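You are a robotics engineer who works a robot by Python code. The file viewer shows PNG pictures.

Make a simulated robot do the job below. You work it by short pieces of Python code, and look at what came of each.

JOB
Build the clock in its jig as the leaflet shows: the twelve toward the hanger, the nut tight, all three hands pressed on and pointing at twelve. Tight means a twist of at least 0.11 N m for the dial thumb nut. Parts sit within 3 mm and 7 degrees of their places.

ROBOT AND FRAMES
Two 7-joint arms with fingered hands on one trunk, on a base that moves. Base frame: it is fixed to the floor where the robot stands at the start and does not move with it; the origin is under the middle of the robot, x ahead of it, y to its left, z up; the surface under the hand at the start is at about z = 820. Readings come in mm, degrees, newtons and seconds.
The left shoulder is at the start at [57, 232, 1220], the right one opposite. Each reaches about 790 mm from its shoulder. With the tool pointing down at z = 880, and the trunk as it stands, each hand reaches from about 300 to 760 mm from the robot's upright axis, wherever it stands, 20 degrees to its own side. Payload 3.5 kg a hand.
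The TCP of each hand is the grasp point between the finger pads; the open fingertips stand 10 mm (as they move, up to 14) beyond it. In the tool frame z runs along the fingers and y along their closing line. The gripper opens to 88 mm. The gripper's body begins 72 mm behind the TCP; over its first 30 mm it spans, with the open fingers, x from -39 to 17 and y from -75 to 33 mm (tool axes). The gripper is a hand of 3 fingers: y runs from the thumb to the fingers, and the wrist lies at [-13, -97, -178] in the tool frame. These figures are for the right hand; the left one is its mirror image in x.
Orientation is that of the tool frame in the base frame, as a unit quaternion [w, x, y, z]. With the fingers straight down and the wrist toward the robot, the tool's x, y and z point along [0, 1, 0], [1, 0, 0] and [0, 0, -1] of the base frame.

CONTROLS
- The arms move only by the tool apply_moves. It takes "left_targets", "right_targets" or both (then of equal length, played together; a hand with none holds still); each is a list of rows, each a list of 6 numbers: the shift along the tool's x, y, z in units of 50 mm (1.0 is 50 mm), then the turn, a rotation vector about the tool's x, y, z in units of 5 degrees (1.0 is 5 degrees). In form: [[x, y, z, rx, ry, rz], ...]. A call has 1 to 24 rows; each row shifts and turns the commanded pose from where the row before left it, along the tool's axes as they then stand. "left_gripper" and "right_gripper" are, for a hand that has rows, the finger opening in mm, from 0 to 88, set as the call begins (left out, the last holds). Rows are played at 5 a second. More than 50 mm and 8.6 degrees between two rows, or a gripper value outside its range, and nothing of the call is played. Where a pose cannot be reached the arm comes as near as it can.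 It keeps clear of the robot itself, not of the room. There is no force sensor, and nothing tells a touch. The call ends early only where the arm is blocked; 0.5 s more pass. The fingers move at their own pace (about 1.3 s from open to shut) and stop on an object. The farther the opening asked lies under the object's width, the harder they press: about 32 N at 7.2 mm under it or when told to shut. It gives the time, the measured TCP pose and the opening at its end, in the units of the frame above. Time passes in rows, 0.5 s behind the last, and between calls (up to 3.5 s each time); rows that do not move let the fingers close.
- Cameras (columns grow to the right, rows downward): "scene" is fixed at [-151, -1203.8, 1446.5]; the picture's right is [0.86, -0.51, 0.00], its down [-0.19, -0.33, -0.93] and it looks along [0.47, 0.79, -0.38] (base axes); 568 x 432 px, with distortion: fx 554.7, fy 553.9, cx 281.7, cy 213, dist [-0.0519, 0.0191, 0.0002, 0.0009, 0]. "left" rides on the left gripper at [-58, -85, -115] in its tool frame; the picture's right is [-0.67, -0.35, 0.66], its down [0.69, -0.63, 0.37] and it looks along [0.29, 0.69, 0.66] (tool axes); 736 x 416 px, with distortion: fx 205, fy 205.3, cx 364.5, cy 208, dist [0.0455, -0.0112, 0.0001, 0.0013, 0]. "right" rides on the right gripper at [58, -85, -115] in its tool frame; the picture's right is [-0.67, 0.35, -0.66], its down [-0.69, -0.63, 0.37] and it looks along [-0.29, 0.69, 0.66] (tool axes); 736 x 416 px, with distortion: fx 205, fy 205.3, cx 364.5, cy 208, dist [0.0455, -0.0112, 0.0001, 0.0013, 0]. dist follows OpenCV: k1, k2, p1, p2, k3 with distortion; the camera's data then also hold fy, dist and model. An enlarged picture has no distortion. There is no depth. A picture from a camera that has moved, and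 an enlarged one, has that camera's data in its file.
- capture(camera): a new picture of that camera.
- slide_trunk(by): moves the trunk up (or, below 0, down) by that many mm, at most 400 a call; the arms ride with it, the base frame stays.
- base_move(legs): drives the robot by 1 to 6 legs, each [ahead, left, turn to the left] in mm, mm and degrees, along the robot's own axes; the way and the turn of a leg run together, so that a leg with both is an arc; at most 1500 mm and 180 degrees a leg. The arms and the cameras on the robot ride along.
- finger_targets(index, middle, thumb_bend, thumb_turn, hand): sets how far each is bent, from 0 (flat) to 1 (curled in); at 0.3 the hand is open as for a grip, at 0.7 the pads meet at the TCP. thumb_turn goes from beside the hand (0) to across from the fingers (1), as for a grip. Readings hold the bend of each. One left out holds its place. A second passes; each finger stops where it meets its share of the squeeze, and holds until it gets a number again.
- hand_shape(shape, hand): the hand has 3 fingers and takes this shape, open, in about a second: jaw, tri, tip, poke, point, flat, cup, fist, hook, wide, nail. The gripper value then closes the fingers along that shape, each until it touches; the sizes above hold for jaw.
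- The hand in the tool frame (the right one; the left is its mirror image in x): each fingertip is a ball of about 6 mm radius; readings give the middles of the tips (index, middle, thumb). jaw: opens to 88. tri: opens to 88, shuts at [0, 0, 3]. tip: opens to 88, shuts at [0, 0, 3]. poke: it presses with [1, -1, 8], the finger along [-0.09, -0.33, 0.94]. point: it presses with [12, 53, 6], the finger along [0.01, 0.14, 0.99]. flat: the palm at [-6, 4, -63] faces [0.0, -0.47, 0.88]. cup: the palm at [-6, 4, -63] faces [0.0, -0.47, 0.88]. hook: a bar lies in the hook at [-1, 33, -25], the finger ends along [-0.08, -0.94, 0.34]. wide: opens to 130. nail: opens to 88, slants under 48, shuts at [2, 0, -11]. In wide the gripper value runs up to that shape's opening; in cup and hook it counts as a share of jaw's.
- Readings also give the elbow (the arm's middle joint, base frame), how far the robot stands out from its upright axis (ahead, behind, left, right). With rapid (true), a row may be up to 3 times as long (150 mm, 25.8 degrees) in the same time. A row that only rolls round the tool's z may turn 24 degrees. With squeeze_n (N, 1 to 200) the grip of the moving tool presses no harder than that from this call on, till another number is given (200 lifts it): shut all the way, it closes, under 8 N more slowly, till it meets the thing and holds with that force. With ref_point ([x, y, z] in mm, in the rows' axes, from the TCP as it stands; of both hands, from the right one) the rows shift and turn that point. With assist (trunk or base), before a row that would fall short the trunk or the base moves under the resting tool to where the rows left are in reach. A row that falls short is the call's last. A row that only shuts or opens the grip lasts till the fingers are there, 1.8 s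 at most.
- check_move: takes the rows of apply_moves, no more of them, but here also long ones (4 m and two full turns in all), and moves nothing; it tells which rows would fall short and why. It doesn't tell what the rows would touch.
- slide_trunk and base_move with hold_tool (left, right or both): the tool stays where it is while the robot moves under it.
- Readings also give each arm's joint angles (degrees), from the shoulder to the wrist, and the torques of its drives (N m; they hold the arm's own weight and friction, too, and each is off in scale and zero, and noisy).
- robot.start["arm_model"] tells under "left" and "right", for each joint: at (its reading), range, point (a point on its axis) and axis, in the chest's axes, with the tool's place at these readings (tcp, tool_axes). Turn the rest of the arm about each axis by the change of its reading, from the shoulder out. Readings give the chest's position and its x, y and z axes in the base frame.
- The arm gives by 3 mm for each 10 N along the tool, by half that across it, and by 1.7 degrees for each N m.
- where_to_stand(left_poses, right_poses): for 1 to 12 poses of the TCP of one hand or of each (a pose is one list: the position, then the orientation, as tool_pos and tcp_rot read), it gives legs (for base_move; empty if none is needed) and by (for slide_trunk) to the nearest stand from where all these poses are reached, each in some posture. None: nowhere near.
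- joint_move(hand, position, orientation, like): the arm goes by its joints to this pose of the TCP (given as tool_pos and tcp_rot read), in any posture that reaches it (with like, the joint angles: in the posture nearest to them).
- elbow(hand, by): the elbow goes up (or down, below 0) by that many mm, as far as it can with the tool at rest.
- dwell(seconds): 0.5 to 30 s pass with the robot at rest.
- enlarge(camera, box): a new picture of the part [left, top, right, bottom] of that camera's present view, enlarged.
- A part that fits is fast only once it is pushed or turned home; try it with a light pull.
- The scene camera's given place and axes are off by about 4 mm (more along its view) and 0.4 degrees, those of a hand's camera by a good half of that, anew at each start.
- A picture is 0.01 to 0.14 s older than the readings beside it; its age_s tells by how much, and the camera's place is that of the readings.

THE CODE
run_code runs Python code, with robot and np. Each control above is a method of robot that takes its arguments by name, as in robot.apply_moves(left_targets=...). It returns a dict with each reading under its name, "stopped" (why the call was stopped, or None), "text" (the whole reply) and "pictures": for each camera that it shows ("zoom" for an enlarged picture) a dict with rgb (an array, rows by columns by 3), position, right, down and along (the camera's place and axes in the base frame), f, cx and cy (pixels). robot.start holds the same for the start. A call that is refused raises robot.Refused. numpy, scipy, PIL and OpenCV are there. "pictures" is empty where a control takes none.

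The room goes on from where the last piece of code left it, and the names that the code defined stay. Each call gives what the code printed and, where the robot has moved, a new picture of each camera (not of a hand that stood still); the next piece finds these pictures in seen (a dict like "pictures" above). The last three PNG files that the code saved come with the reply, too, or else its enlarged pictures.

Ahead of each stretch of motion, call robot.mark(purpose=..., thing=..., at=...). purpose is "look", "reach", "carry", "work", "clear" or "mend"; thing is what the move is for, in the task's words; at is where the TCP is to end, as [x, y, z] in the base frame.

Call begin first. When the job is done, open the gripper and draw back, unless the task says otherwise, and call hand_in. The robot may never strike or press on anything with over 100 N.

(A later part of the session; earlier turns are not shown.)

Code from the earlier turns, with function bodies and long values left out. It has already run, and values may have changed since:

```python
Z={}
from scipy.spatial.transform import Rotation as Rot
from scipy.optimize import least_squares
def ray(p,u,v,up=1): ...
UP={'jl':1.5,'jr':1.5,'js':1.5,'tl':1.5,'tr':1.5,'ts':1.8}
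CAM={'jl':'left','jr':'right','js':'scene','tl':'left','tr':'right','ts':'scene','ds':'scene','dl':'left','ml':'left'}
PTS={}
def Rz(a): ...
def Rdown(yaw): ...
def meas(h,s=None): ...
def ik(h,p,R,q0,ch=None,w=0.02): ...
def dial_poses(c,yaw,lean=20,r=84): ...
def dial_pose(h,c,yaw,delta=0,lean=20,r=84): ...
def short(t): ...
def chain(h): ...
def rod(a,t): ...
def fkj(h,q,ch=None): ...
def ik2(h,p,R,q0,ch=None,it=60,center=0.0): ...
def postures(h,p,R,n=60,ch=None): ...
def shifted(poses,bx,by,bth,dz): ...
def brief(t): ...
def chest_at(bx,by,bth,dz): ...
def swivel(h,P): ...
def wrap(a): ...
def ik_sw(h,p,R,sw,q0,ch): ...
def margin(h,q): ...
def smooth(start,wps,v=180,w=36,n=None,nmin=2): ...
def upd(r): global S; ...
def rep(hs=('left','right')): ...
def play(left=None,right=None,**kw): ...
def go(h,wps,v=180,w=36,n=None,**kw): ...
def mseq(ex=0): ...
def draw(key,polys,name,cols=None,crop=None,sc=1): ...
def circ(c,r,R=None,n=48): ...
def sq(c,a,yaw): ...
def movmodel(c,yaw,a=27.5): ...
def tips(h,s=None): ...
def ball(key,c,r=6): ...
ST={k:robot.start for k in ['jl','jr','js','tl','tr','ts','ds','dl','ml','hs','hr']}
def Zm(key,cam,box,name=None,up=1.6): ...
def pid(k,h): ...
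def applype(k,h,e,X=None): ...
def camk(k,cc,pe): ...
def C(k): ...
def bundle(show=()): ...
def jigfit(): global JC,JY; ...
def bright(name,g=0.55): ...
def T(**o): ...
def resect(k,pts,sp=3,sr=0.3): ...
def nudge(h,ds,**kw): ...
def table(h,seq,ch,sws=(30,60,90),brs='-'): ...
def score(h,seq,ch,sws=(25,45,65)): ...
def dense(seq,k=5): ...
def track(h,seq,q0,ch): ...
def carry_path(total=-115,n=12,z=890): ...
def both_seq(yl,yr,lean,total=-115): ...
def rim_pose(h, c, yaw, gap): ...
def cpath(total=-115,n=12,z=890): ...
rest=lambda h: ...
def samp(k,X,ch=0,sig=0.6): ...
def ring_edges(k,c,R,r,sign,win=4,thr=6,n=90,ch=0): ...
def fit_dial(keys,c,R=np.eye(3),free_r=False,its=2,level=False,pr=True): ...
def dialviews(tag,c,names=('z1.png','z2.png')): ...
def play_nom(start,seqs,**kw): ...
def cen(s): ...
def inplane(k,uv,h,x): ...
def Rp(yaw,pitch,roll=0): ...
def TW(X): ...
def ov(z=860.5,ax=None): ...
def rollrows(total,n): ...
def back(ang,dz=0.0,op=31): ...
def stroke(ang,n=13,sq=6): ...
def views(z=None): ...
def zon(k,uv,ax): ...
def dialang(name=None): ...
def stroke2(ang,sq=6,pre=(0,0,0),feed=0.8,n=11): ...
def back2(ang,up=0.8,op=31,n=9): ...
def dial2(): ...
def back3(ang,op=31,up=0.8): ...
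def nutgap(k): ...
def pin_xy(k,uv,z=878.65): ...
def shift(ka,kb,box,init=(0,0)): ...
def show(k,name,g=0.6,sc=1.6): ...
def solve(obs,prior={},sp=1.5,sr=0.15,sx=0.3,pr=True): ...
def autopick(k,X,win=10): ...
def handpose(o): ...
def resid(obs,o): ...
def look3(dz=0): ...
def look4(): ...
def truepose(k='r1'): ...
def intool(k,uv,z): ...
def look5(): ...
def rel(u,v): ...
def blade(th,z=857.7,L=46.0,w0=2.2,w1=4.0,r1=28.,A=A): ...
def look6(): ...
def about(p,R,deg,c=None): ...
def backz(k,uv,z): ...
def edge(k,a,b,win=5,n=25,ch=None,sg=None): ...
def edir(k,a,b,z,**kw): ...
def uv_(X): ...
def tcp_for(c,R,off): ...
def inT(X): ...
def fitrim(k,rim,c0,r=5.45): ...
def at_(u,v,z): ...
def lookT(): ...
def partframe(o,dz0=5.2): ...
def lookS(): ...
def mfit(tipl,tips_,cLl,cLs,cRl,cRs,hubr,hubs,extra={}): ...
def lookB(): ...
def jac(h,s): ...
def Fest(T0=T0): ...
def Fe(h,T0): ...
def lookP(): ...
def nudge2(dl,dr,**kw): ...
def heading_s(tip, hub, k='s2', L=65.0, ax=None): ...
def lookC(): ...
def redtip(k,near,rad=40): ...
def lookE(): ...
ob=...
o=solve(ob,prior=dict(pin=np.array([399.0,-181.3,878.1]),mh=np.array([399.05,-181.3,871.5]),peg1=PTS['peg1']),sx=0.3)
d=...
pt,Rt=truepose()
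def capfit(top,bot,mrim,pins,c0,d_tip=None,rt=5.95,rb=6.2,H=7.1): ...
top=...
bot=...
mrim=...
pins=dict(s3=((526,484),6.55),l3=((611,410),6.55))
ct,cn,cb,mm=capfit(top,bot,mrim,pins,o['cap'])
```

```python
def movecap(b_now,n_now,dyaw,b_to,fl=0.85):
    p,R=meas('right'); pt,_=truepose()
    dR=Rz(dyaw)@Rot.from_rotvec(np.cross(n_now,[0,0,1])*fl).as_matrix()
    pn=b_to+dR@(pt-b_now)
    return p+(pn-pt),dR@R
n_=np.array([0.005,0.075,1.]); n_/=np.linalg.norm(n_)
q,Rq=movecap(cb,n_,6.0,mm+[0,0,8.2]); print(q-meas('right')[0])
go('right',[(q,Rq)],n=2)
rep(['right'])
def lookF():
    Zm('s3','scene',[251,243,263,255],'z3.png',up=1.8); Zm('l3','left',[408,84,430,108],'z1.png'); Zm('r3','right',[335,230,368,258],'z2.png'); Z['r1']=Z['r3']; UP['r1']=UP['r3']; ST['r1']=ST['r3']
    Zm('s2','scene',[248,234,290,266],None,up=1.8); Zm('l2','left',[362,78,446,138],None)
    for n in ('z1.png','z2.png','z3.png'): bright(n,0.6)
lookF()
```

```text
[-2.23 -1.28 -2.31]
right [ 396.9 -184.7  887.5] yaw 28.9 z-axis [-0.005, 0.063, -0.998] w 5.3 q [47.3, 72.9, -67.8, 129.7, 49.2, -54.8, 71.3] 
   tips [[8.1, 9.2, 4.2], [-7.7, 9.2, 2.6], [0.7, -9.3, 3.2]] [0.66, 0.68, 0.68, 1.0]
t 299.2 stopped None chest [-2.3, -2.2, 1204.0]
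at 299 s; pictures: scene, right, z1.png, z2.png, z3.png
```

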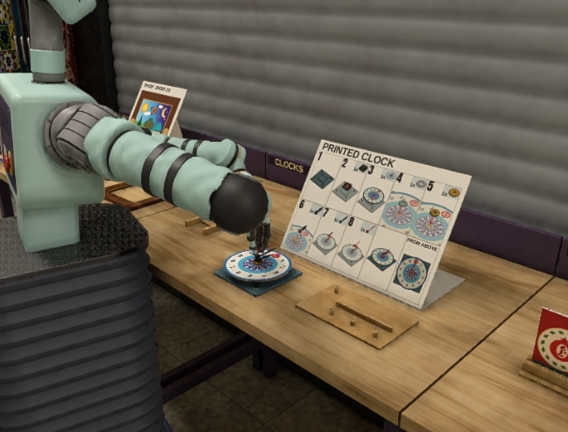

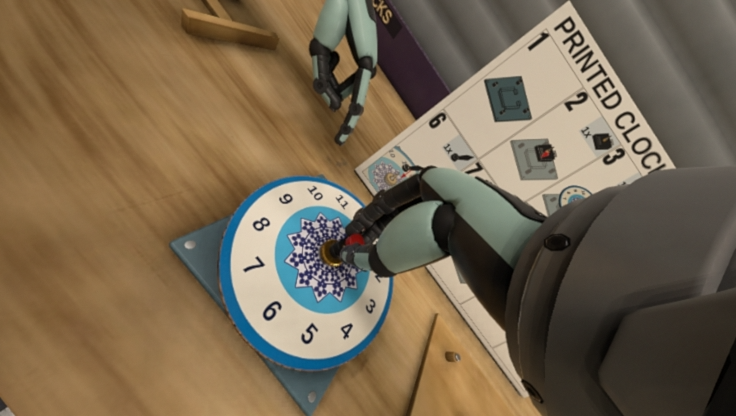

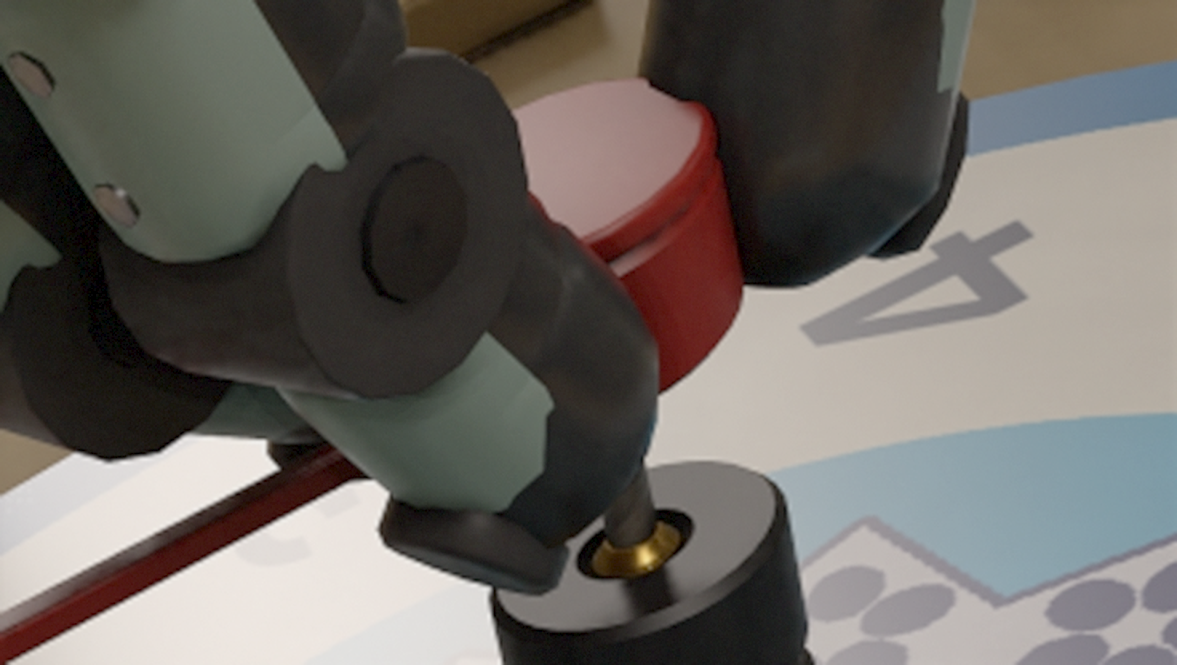

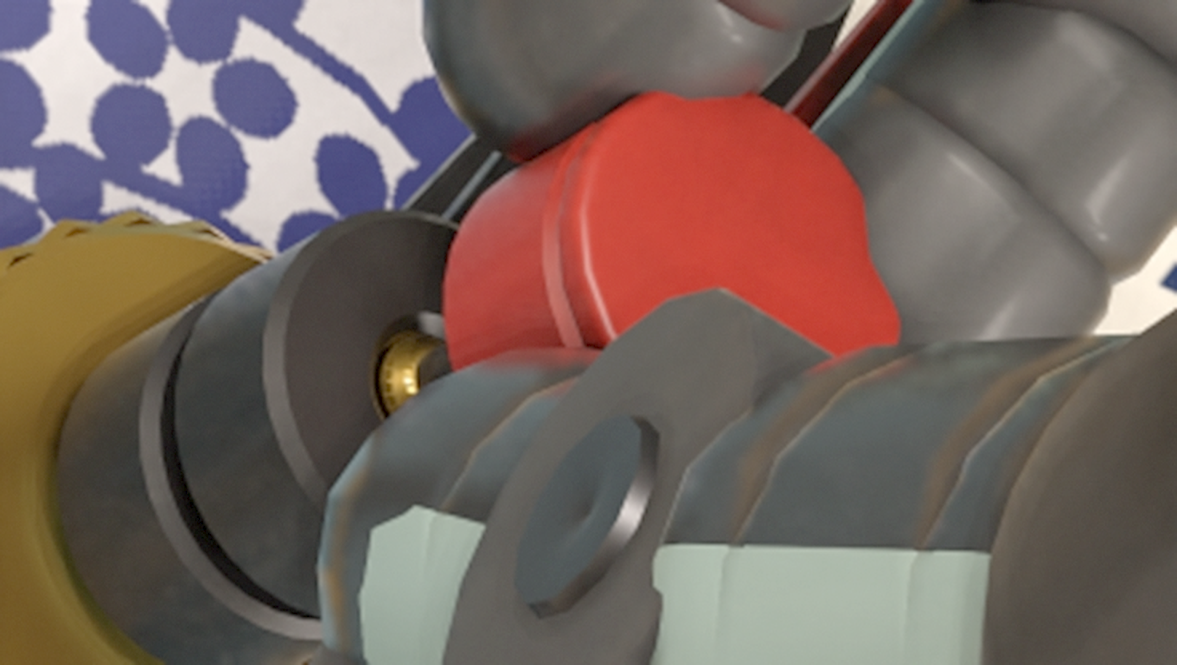

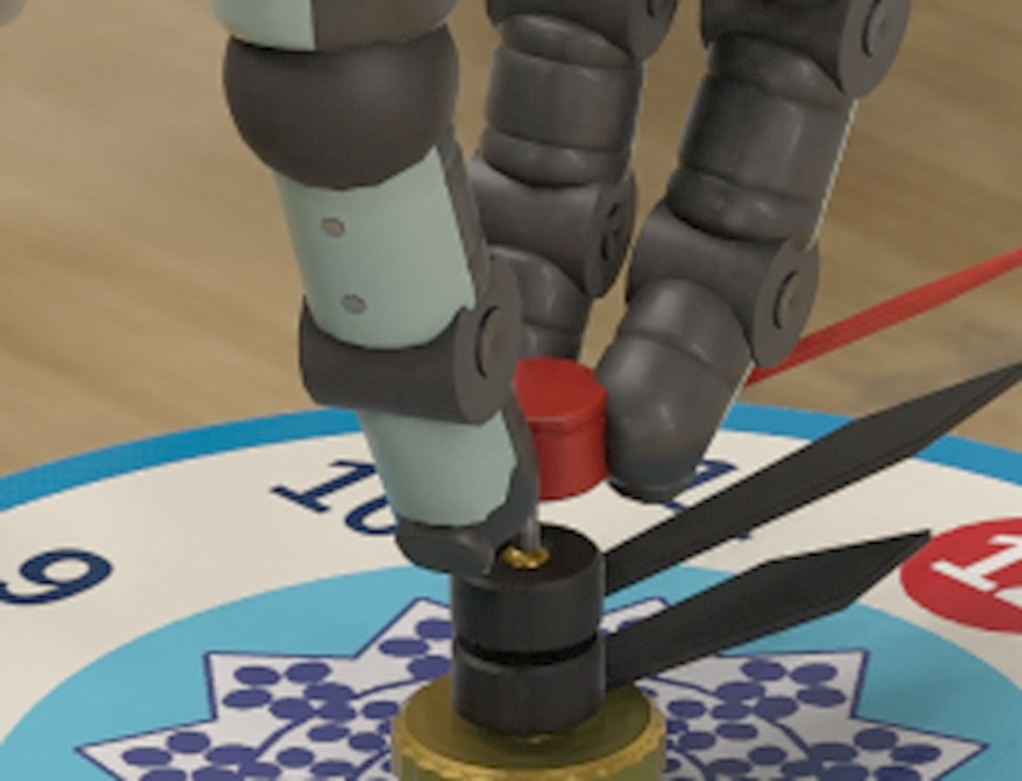

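```python
print(top,bot,mrim,pins)
print(ct,cn,cb,mm)
lookF()
```

```text
{'l3': [(420, 137), (470, 106), (520, 89), (565, 85), (647, 135), (635, 177), (595, 220), (545, 253), (500, 270)], 'r3': [(577, 190), (575, 250), (590, 315), (600, 340), (790, 124), (835, 170), (886, 310), (889, 340)], 's3': [(520, 324), (560, 322), (595, 329), (612, 350), (590, 368), (545, 377)]} {'l3': [(686, 300), (672, 345), (640, 382), (590, 418)], 'r3': [(436, 290), (440, 260), (455, 222), (490, 185), (440, 360)], 's3': [(545, 461), (575, 458), (600, 449), (617, 437)]} {'l3': [(497, 595), (520, 626), (580, 634), (660, 616), (740, 568), (774, 515), (760, 477), (705, 463), (655, 468), (535, 530)], 'r3': [(226, 430), (236, 365), (280, 305), (345, 283), (400, 293), (240, 520), (280, 595)], 's3': [(455, 555), (480, 530), (570, 528), (600, 555), (575, 581), (525, 589), (480, 581)]} {'s3': ((526, 484), 6.55), 'l3': ((611, 410), 6.55)}
[ 401.33 -180.09  889.67] [-0.    0.08  1.  ] [ 401.36 -180.68  882.14] [ 399.07 -181.3   871.68]
at 299 s; pictures: z1.png, z2.png, z3.png
```

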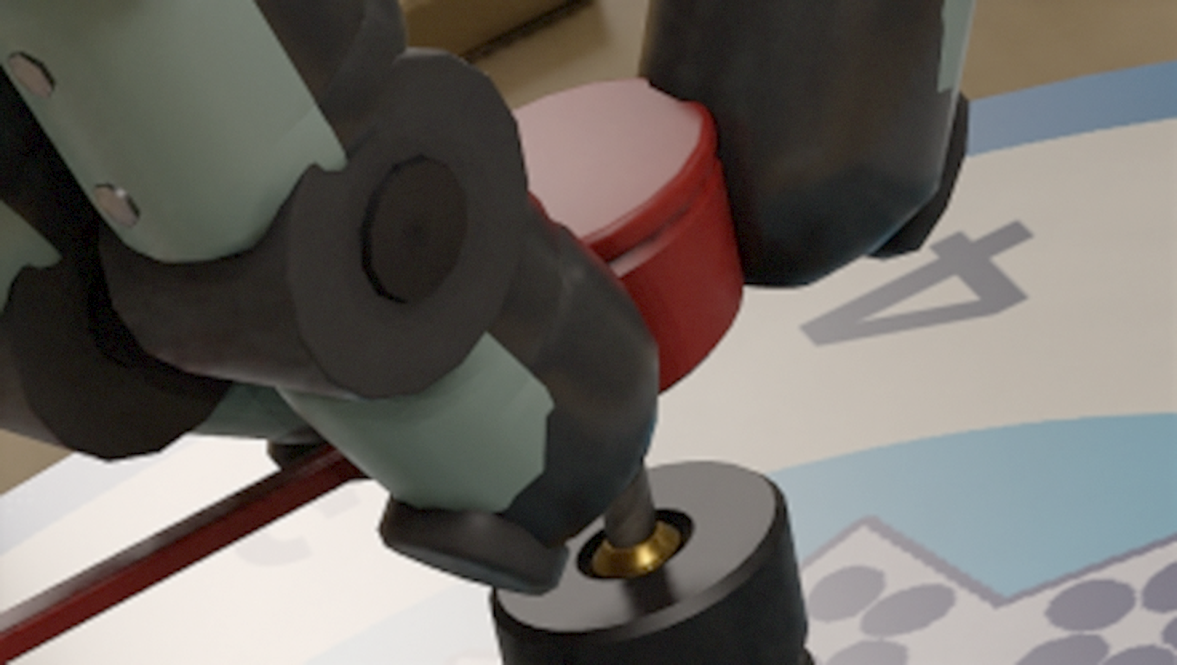

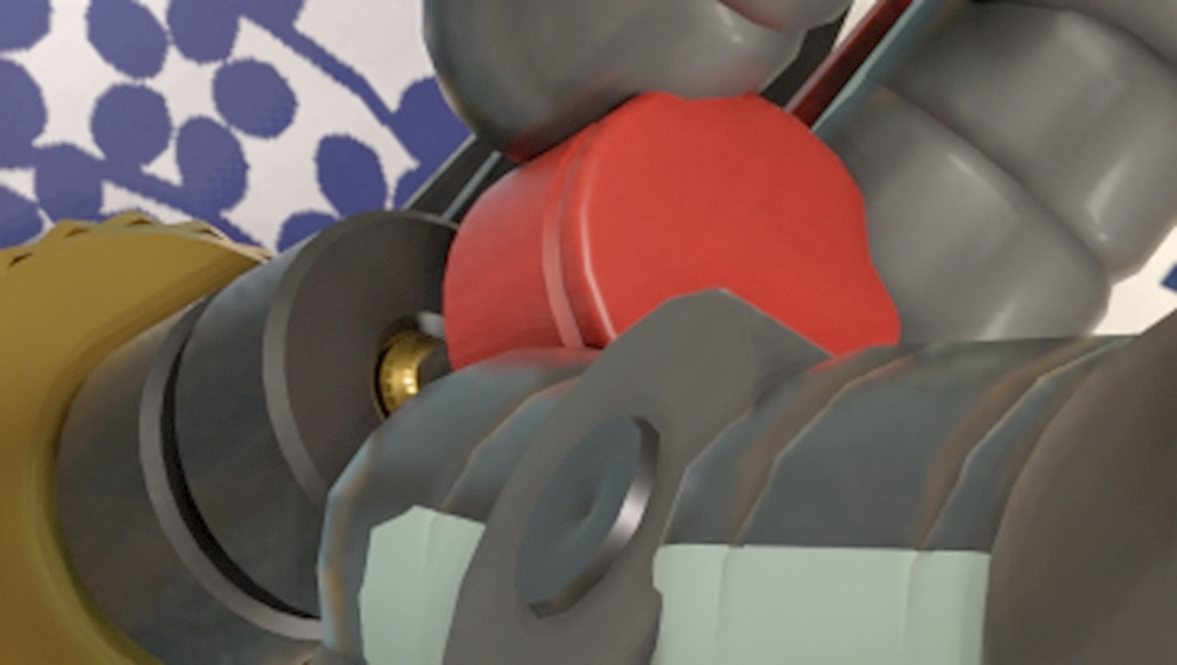

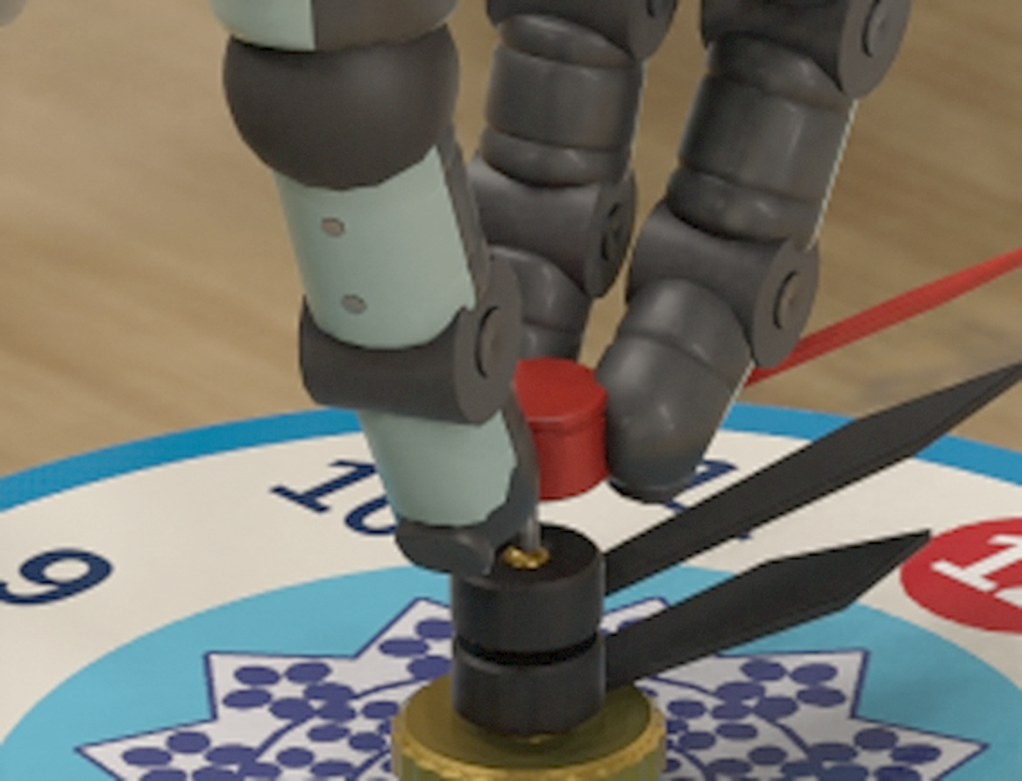

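```python
top={'l3':[(515,108),(560,89),(610,80),(706,118),(702,150),(676,192),(636,226),(592,247)],
     'r3':[(600,128),(584,170),(581,220),(592,285),(612,335),(765,97),(820,140),(885,285),(899,325)],
     's3':[(520,362),(555,359),(588,368),(603,392),(583,412),(535,420)]}
bot={'l3':[(744,290),(735,322),(705,358),(662,391)],
     'r3':[(445,290),(447,260),(460,222),(490,180),(447,345)],
     's3':[(542,498),(570,497),(595,488),(607,478)]}
mrim['r3']=[(283,340),(290,290),(320,245),(365,217),(410,212),(290,410),(320,485)]
pins={}
ct,cn,cb,mm=capfit(top,bot,mrim,pins,[399.5,-182.5,887])
```

```text
top [ 399.34 -182.67  887.51] n [0.01 0.05 1.  ] m [ 399.09 -181.35  871.48] r [6.24 6.42 7.18] dp [ 0.7  -2.35 -2.06  0.74 -0.92 -0.13] rms 1.26
bottom - axis [ 0.18 -1.67  8.86] top - axis [ 0.25 -1.32 16.03]
at 299 s; pictures: none, as the robot has not moved
```

```python
def capfit2(top,bot,mrim,pins,c0,rt=5.95,rb=6.2,H=7.1,sr=0.1,show=True):
    keys=sorted(set(top)|set(bot)|set(mrim)); pids=[k for k in keys if CAM[k]!='scene']
    base={k:C(k) for k in keys}
    def rad(k,uv,c,n,dp):
        o_,d=ray(base[k],*uv,UP[k]); o_=o_+dp.get(k,0); P=o_+d*((c-o_)@n)/(d@n); return np.linalg.norm(P-c)
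    def f(x,lab=False):
        c=x[:3]; n=np.array([x[3],x[4],1.]); n/=np.linalg.norm(n); m=x[5:8]; dp={k:x[11+3*i:14+3*i] for i,k in enumerate(pids)}; out=[]; L={}
        for k in top: L['t'+k]=[(rad(k,uv,c,n,dp)-x[8])/0.15 for uv in top[k]]
        for k in bot: L['b'+k]=[(rad(k,uv,c-n*x[10],n,dp)-x[9])/0.15 for uv in bot[k]]
        for k in mrim: L['m'+k]=[(rad(k,uv,m,np.array([0,0,1.]),dp)-5.93)/0.15 for uv in mrim[k]]
        if lab: return L,dp
        for v in L.values(): out+=v
        out+=list((m-[399.05,-181.3,871.6])/0.3)+[(x[8]-rt)/sr,(x[9]-rb)/sr,(x[10]-H)/0.2]+list(x[11:]/1.5)+[x[3]/0.1,x[4]/0.1]
        return np.array(out)
    s=least_squares(f,np.r_[c0,0,0,399.05,-181.3,871.6,rt,rb,H,np.zeros(3*len(pids))],loss='soft_l1'); x=s.x; n=np.array([x[3],x[4],1.]); n/=np.linalg.norm(n)
    L,dp=f(x,True)
    for k in L: print(k,(np.array(L[k])*0.15).round(2))
    print('top',x[:3],'n',n.round(3),'m',x[5:8],'r',x[8:11],'dp',dp)
    b=x[:3]-n*x[10]; print('bottom - axis',b-x[5:8],'top - axis',x[:3]-x[5:8])
    Rn=Rot.from_rotvec(np.cross([0,0,1],n)).as_matrix()
    if show:
      for k,nm in (('l3','z1.png'),('r3','z2.png'),('s3','z3.png')):
        d=dp.get(k,0); m=x[5:8]
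        draw(k,[circ(x[:3],x[8],Rn)-d,circ(b,x[9],Rn)-d,circ(m,5.93)-d,circ(m+[0,0,6.55],1.4)-d,circ(m+[0,0,0],6.5)-d],nm); bright(nm,0.6)
    return x[:3],n,b,x[5:8]
ct,cn,cb,mm=capfit2(top,bot,mrim,pins,[399.5,-182.5,887])
```

```text
tl3 [ 0.12  0.21  0.04 -0.08 -0.06  0.15  0.29  0.09]
tr3 [ 0.02 -0.06 -0.16 -0.16 -0.09  0.02 -0.05 -0.38  0.12]
ts3 [-0.04  0.47 -0.01 -0.48  0.16  0.14]
bl3 [ 0.01  0.02 -0.05 -0.02]
br3 [-0.02  0.05  0.06  0.14  0.08]
bs3 [-0.26  0.27  0.09 -0.13]
ml3 [ 0.02  0.1   0.04  0.05 -0.01 -0.05  0.03  0.04  0.1  -0.14]
mr3 [-0.07  0.05 -0.01 -0.02 -0.02 -0.01  0.26]
ms3 [0.17 0.62 0.49 0.16 0.22 0.11 0.  ]
top [ 399.36 -182.65  887.48] n [0.01 0.05 1.  ] m [ 399.1  -181.38  871.5 ] r [6.22 6.4  7.17] dp {'l3': array([ 0.74, -3.48, -2.65]), 'r3': array([ 1.02, -0.91, -0.43])}
bottom - axis [ 0.21 -1.62  8.83] top - axis [ 0.27 -1.27 15.98]
at 299 s; pictures: z1.png, z2.png, z3.png
```

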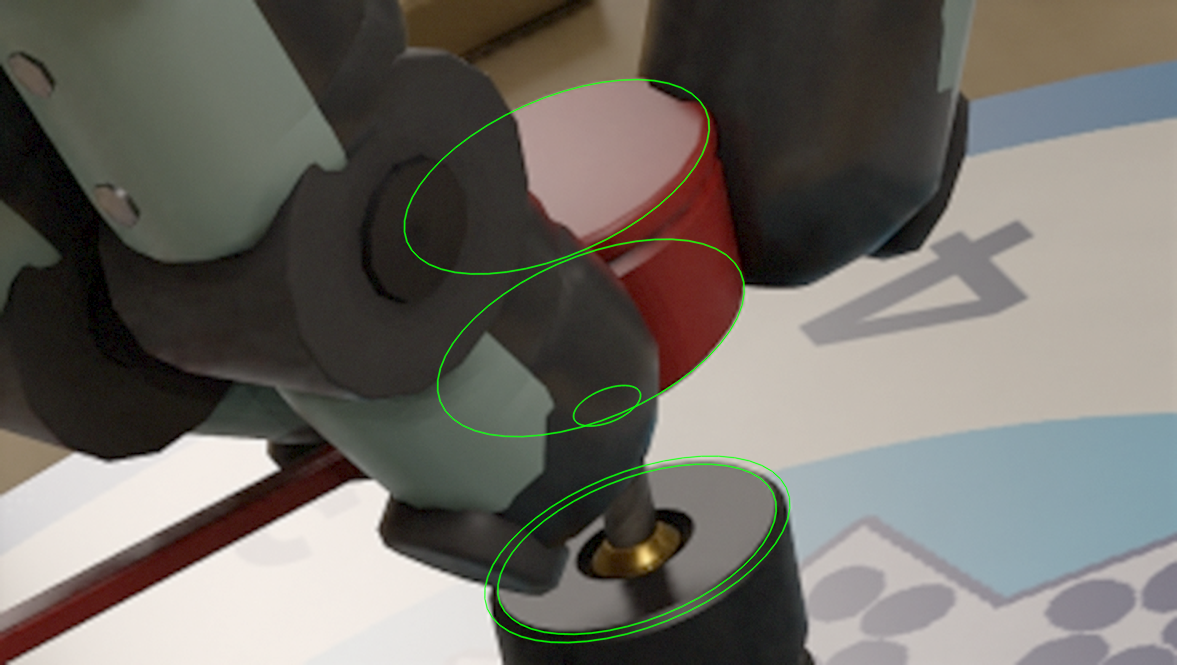

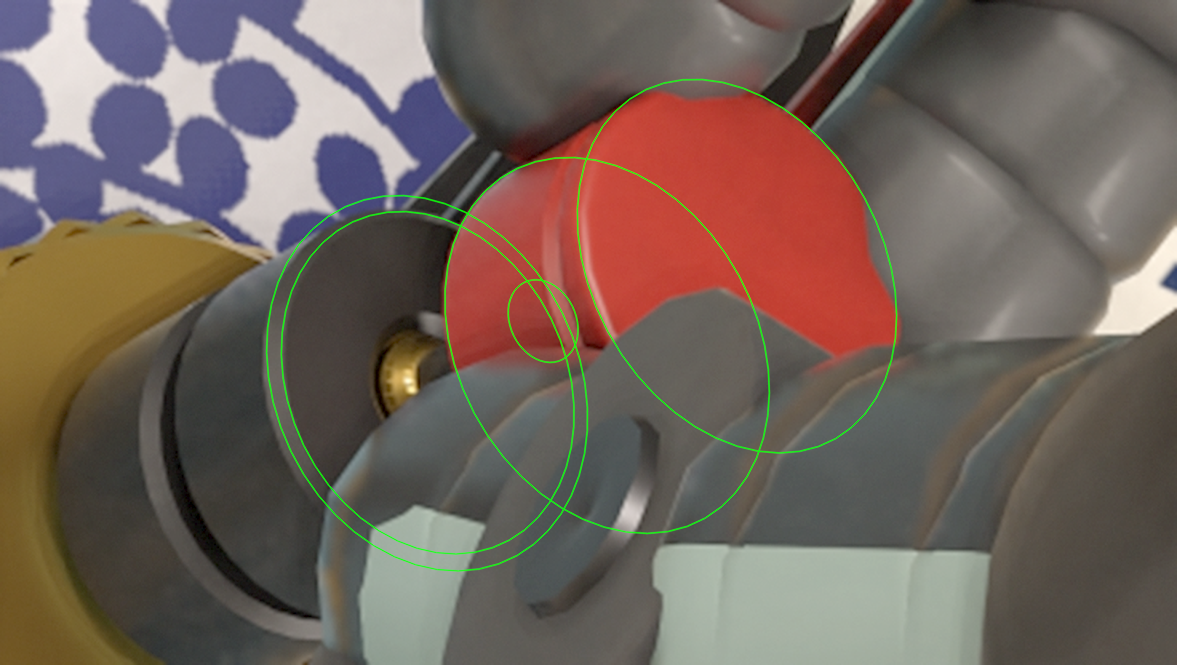

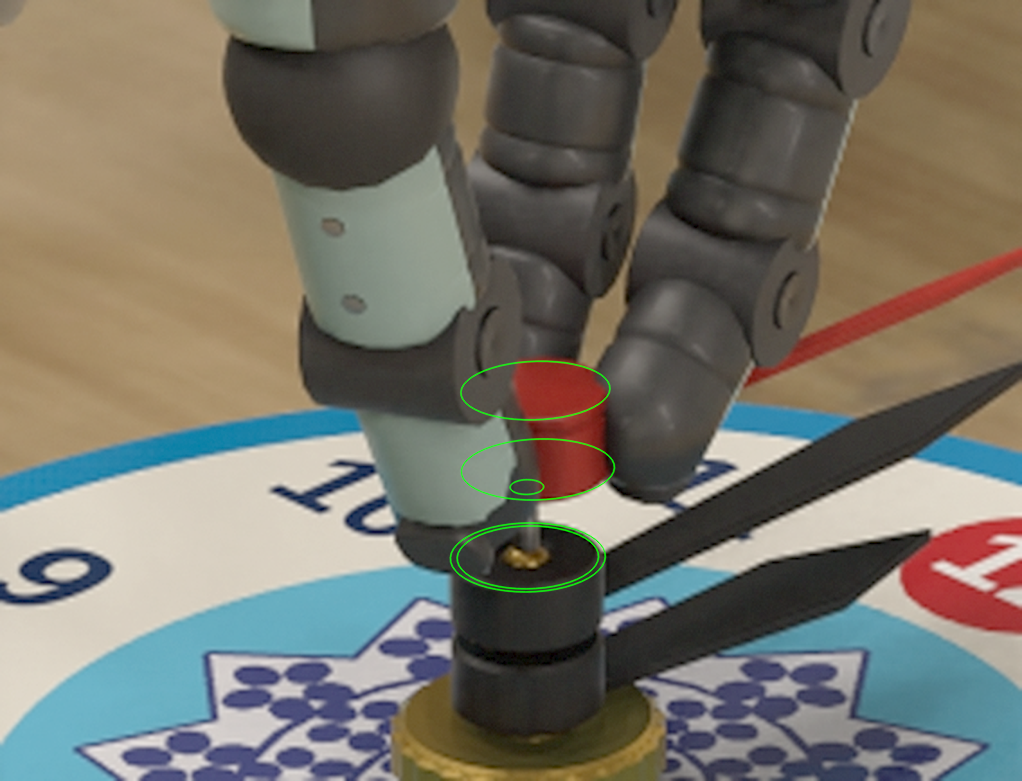

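```python
lookE()
```

```text
at 299 s; pictures: z1.png, z2.png, z3.png
```

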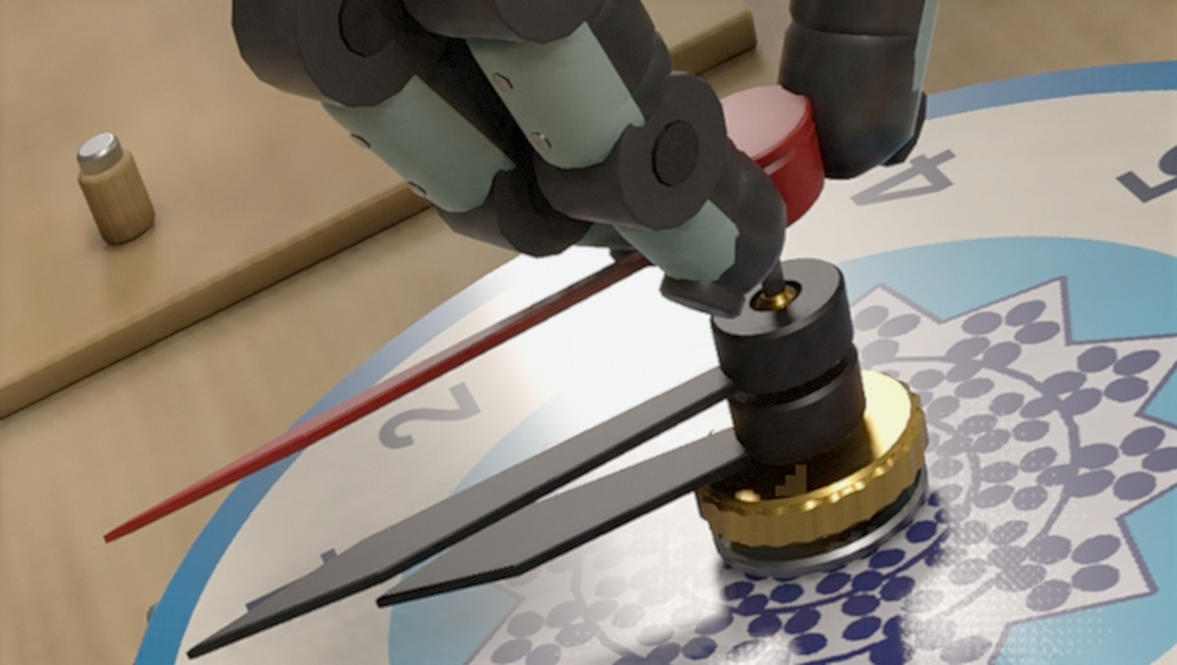

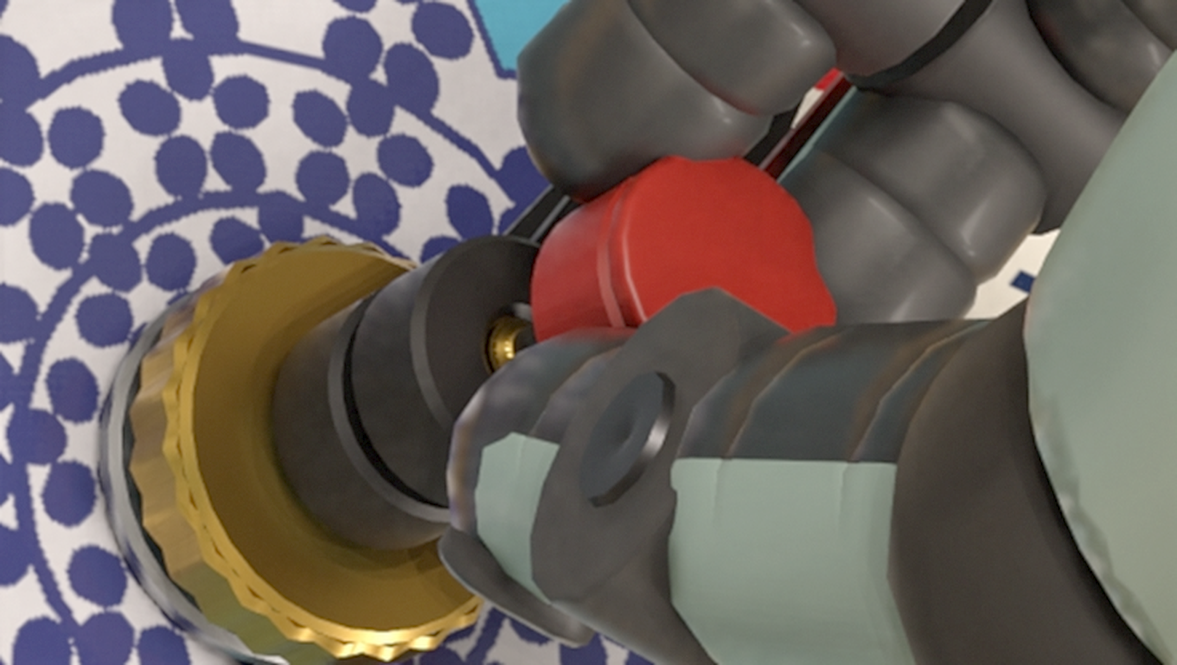

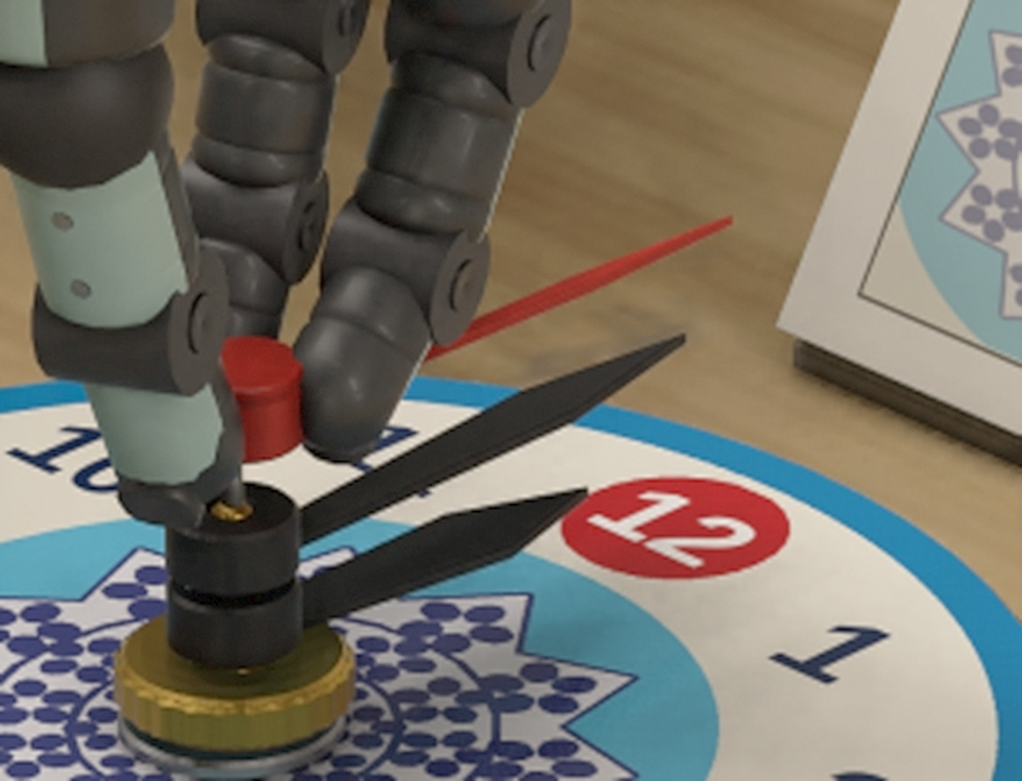

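```python
o=solve(dict(hub=dict(s2=(232,510),l2=(775,296)),mt=dict(s2=(684,336),l2=(189,651)),ht=dict(s2=(586,490),l2=(380,599)),st=dict(s2=(732,219),l2=(106,538))),prior={'hub':[399.05,-181.3,871.6]})
for k in ('mt','ht'): d=o[k]-o['hub']; print(k,np.degrees(np.arctan2(d[1],d[0])).round(1),np.hypot(*d[:2]).round(1),d[2].round(1))
d=o['st']-cb; print('st',np.degrees(np.arctan2(d[1],d[0])).round(1),np.hypot(*d[:2]).round(1),d[2].round(1))
rep(); print(truepose())
```

```text
('left', 444.2, -23.0, 868.2) [ 0.47 -0.1  -0.85  0.02 -0.01  0.02]
{'hub': array([ 399.  , -181.28,  871.62]), 'mt': array([ 460.99, -160.65,  866.39]), 'ht': array([ 443.26, -171.84,  858.59]), 'st': array([ 464.88, -163.52,  879.48])} rms 0.23 max 0.6
mt 18.4 65.3 -5.2
ht 12.0 45.3 -13.0
st 16.5 68.4 -0.8
left [444.2 -23.  868.2] yaw -62.3 z-axis [-0.306, -0.141, -0.941] w 80.5 q [53.2, 28.8, -54.6, 86.2, 95.8, -67.5, 14.6] 
   tips [[-9.8, 53.0, 0.1], [8.0, -6.2, -48.7], [-13.4, 26.1, -23.0]] [0.29, 1.0, 0.98, 0.88]
right [ 396.9 -184.7  887.5] yaw 28.9 z-axis [-0.005, 0.063, -0.998] w 5.3 q [47.3, 72.9, -67.8, 129.7, 49.2, -54.8, 71.3] 
   tips [[8.1, 9.2, 4.2], [-7.7, 9.2, 2.6], [0.7, -9.3, 3.2]] [0.66, 0.68, 0.68, 1.0]
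t 299.2 stopped None chest [-2.3, -2.2, 1204.0]
(array([ 396.42, -182.78,  886.65]), array([[-0.48,  0.88, -0.  ],
       [ 0.87,  0.48,  0.06],
       [ 0.06,  0.03, -1.  ]]))
at 299 s; pictures: none, as the robot has not moved
```

```python
robot.mark(purpose="carry",thing="second hand",at=[396.7,-183.2,886.3])
r=nudge('right',[[-0.1,0.75,-0.6,0.7,0,0],[-0.1,0.7,-0.6,0.7,0,0]])
rep('right') if False else rep()
lookF()
```

```text
left [444.1 -23.1 868.3] yaw -62.3 z-axis [-0.306, -0.141, -0.941] w 80.5 q [53.2, 28.8, -54.6, 86.3, 95.8, -67.5, 14.6] 
   tips [[-9.8, 53.0, 0.1], [8.0, -6.2, -48.7], [-13.4, 26.1, -23.0]] [0.29, 1.0, 0.98, 0.88]
right [ 396.  -181.4  887.8] yaw 28.8 z-axis [-0.004, 0.084, -0.996] w 5.3 q [46.5, 73.0, -67.5, 129.6, 48.4, -53.2, 71.1] 
   tips [[8.1, 9.2, 4.2], [-7.7, 9.2, 2.6], [0.0, -8.4, 1.1]] [0.66, 0.68, 0.68, 1.0]
t 299.8 stopped None chest [-2.4, -2.3, 1204.0]
at 300 s; pictures: scene, z1.png, z2.png, z3.png
```

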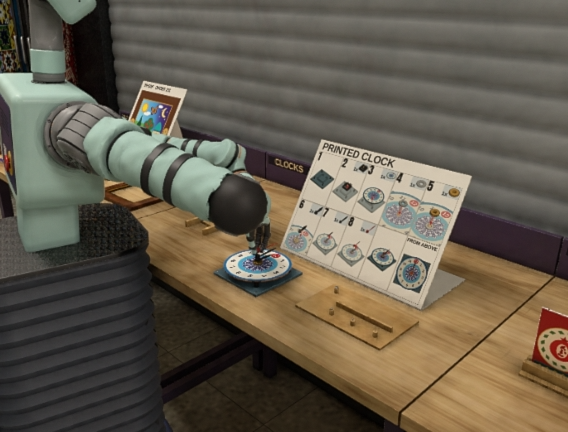

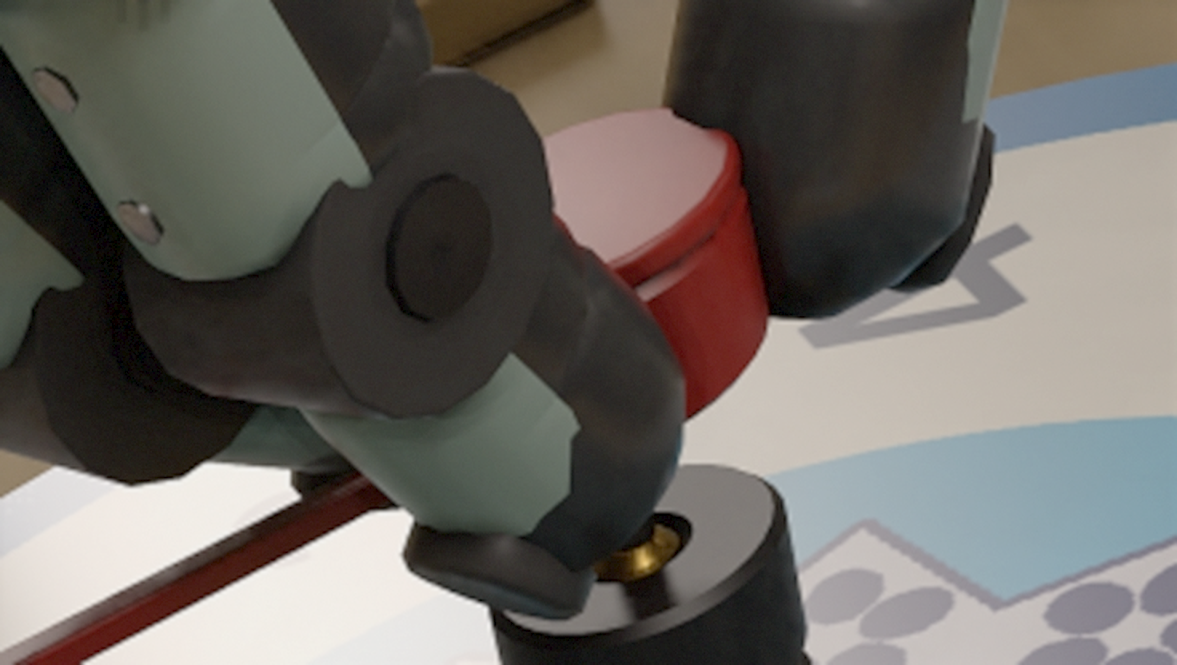

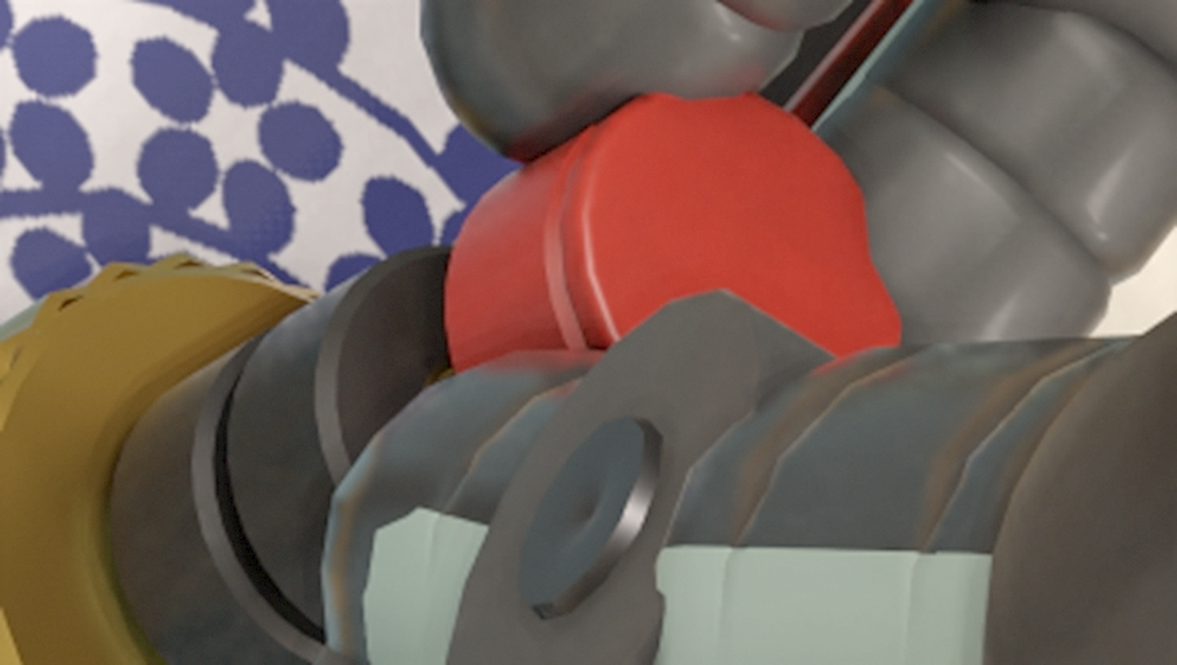

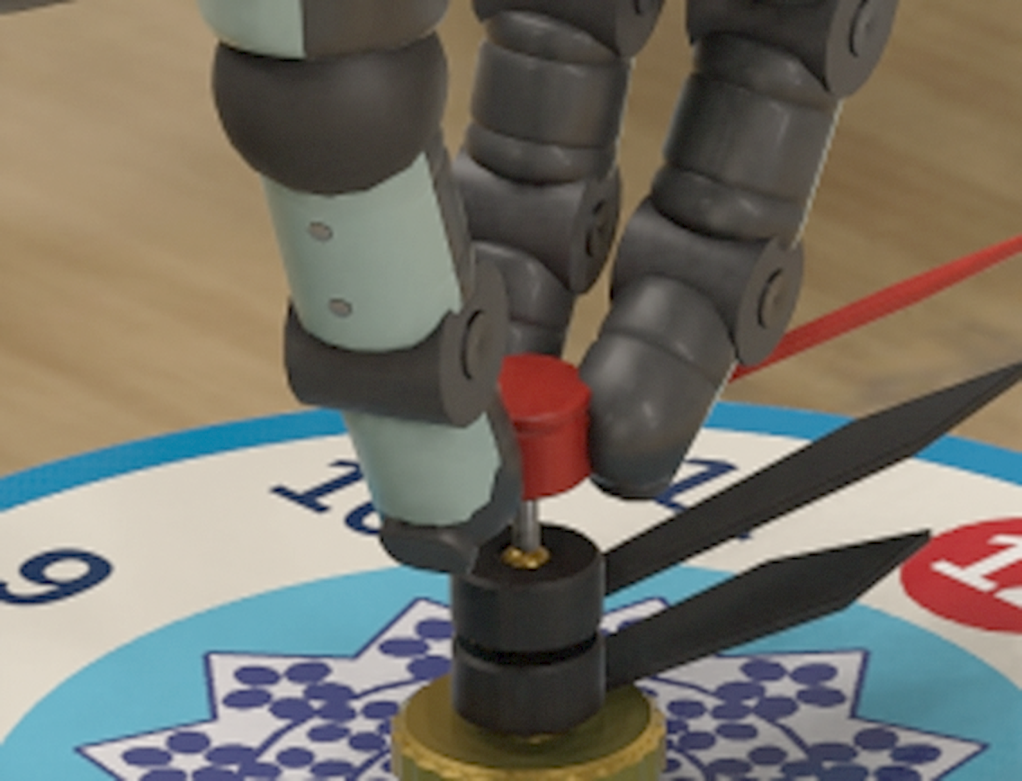

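```python
sh=lambda L,d:[(a+d[0],b+d[1]) for a,b in L]
top['l3']=sh(top['l3'],(26,30)); bot['l3']=sh(bot['l3'],(24,28))
top['r3']=sh(top['r3'],(1,1)); bot['r3']=sh(bot['r3'],(1,1))
top['s3']=sh(top['s3'],(-18,-3)); bot['s3']=sh(bot['s3'],(-18,-2))
mrim['l3']=sh(mrim['l3'],(0,2))
mrim['r3']=[(335,380),(343,328),(372,282),(415,253),(445,247),(342,440)]
ct,cn,cb,mm=capfit2(top,bot,mrim,pins,[399.5,-181.5,887])
```

```text
tl3 [ 0.01  0.15  0.05 -0.02 -0.03  0.21  0.42  0.3 ]
tr3 [-0.1  -0.17 -0.23 -0.14  0.02 -0.02 -0.07 -0.25  0.3 ]
ts3 [ 0.03  0.46  0.01 -0.33  0.23  0.  ]
bl3 [ 0.01 -0.02 -0.1  -0.04]
br3 [0.02 0.06 0.04 0.1  0.16]
bs3 [-0.27  0.31  0.17 -0.1 ]
ml3 [ 0.12  0.16  0.07  0.06  0.   -0.02  0.1   0.14  0.22 -0.02]
mr3 [-0.01  0.03 -0.01  0.05  0.07  0.02]
ms3 [0.16 0.5  0.35 0.15 0.34 0.28 0.13]
top [ 398.51 -180.93  887.22] n [-0.01  0.05  1.  ] m [ 399.11 -181.37  871.57] r [6.15 6.44 7.19] dp {'l3': array([ 0.79, -0.8 , -1.12]), 'r3': array([ 0.1 , -1.51, -0.83])}
bottom - axis [-0.54  0.1   8.46] top - axis [-0.6   0.44 15.64]
at 300 s; pictures: z1.png, z2.png, z3.png
```

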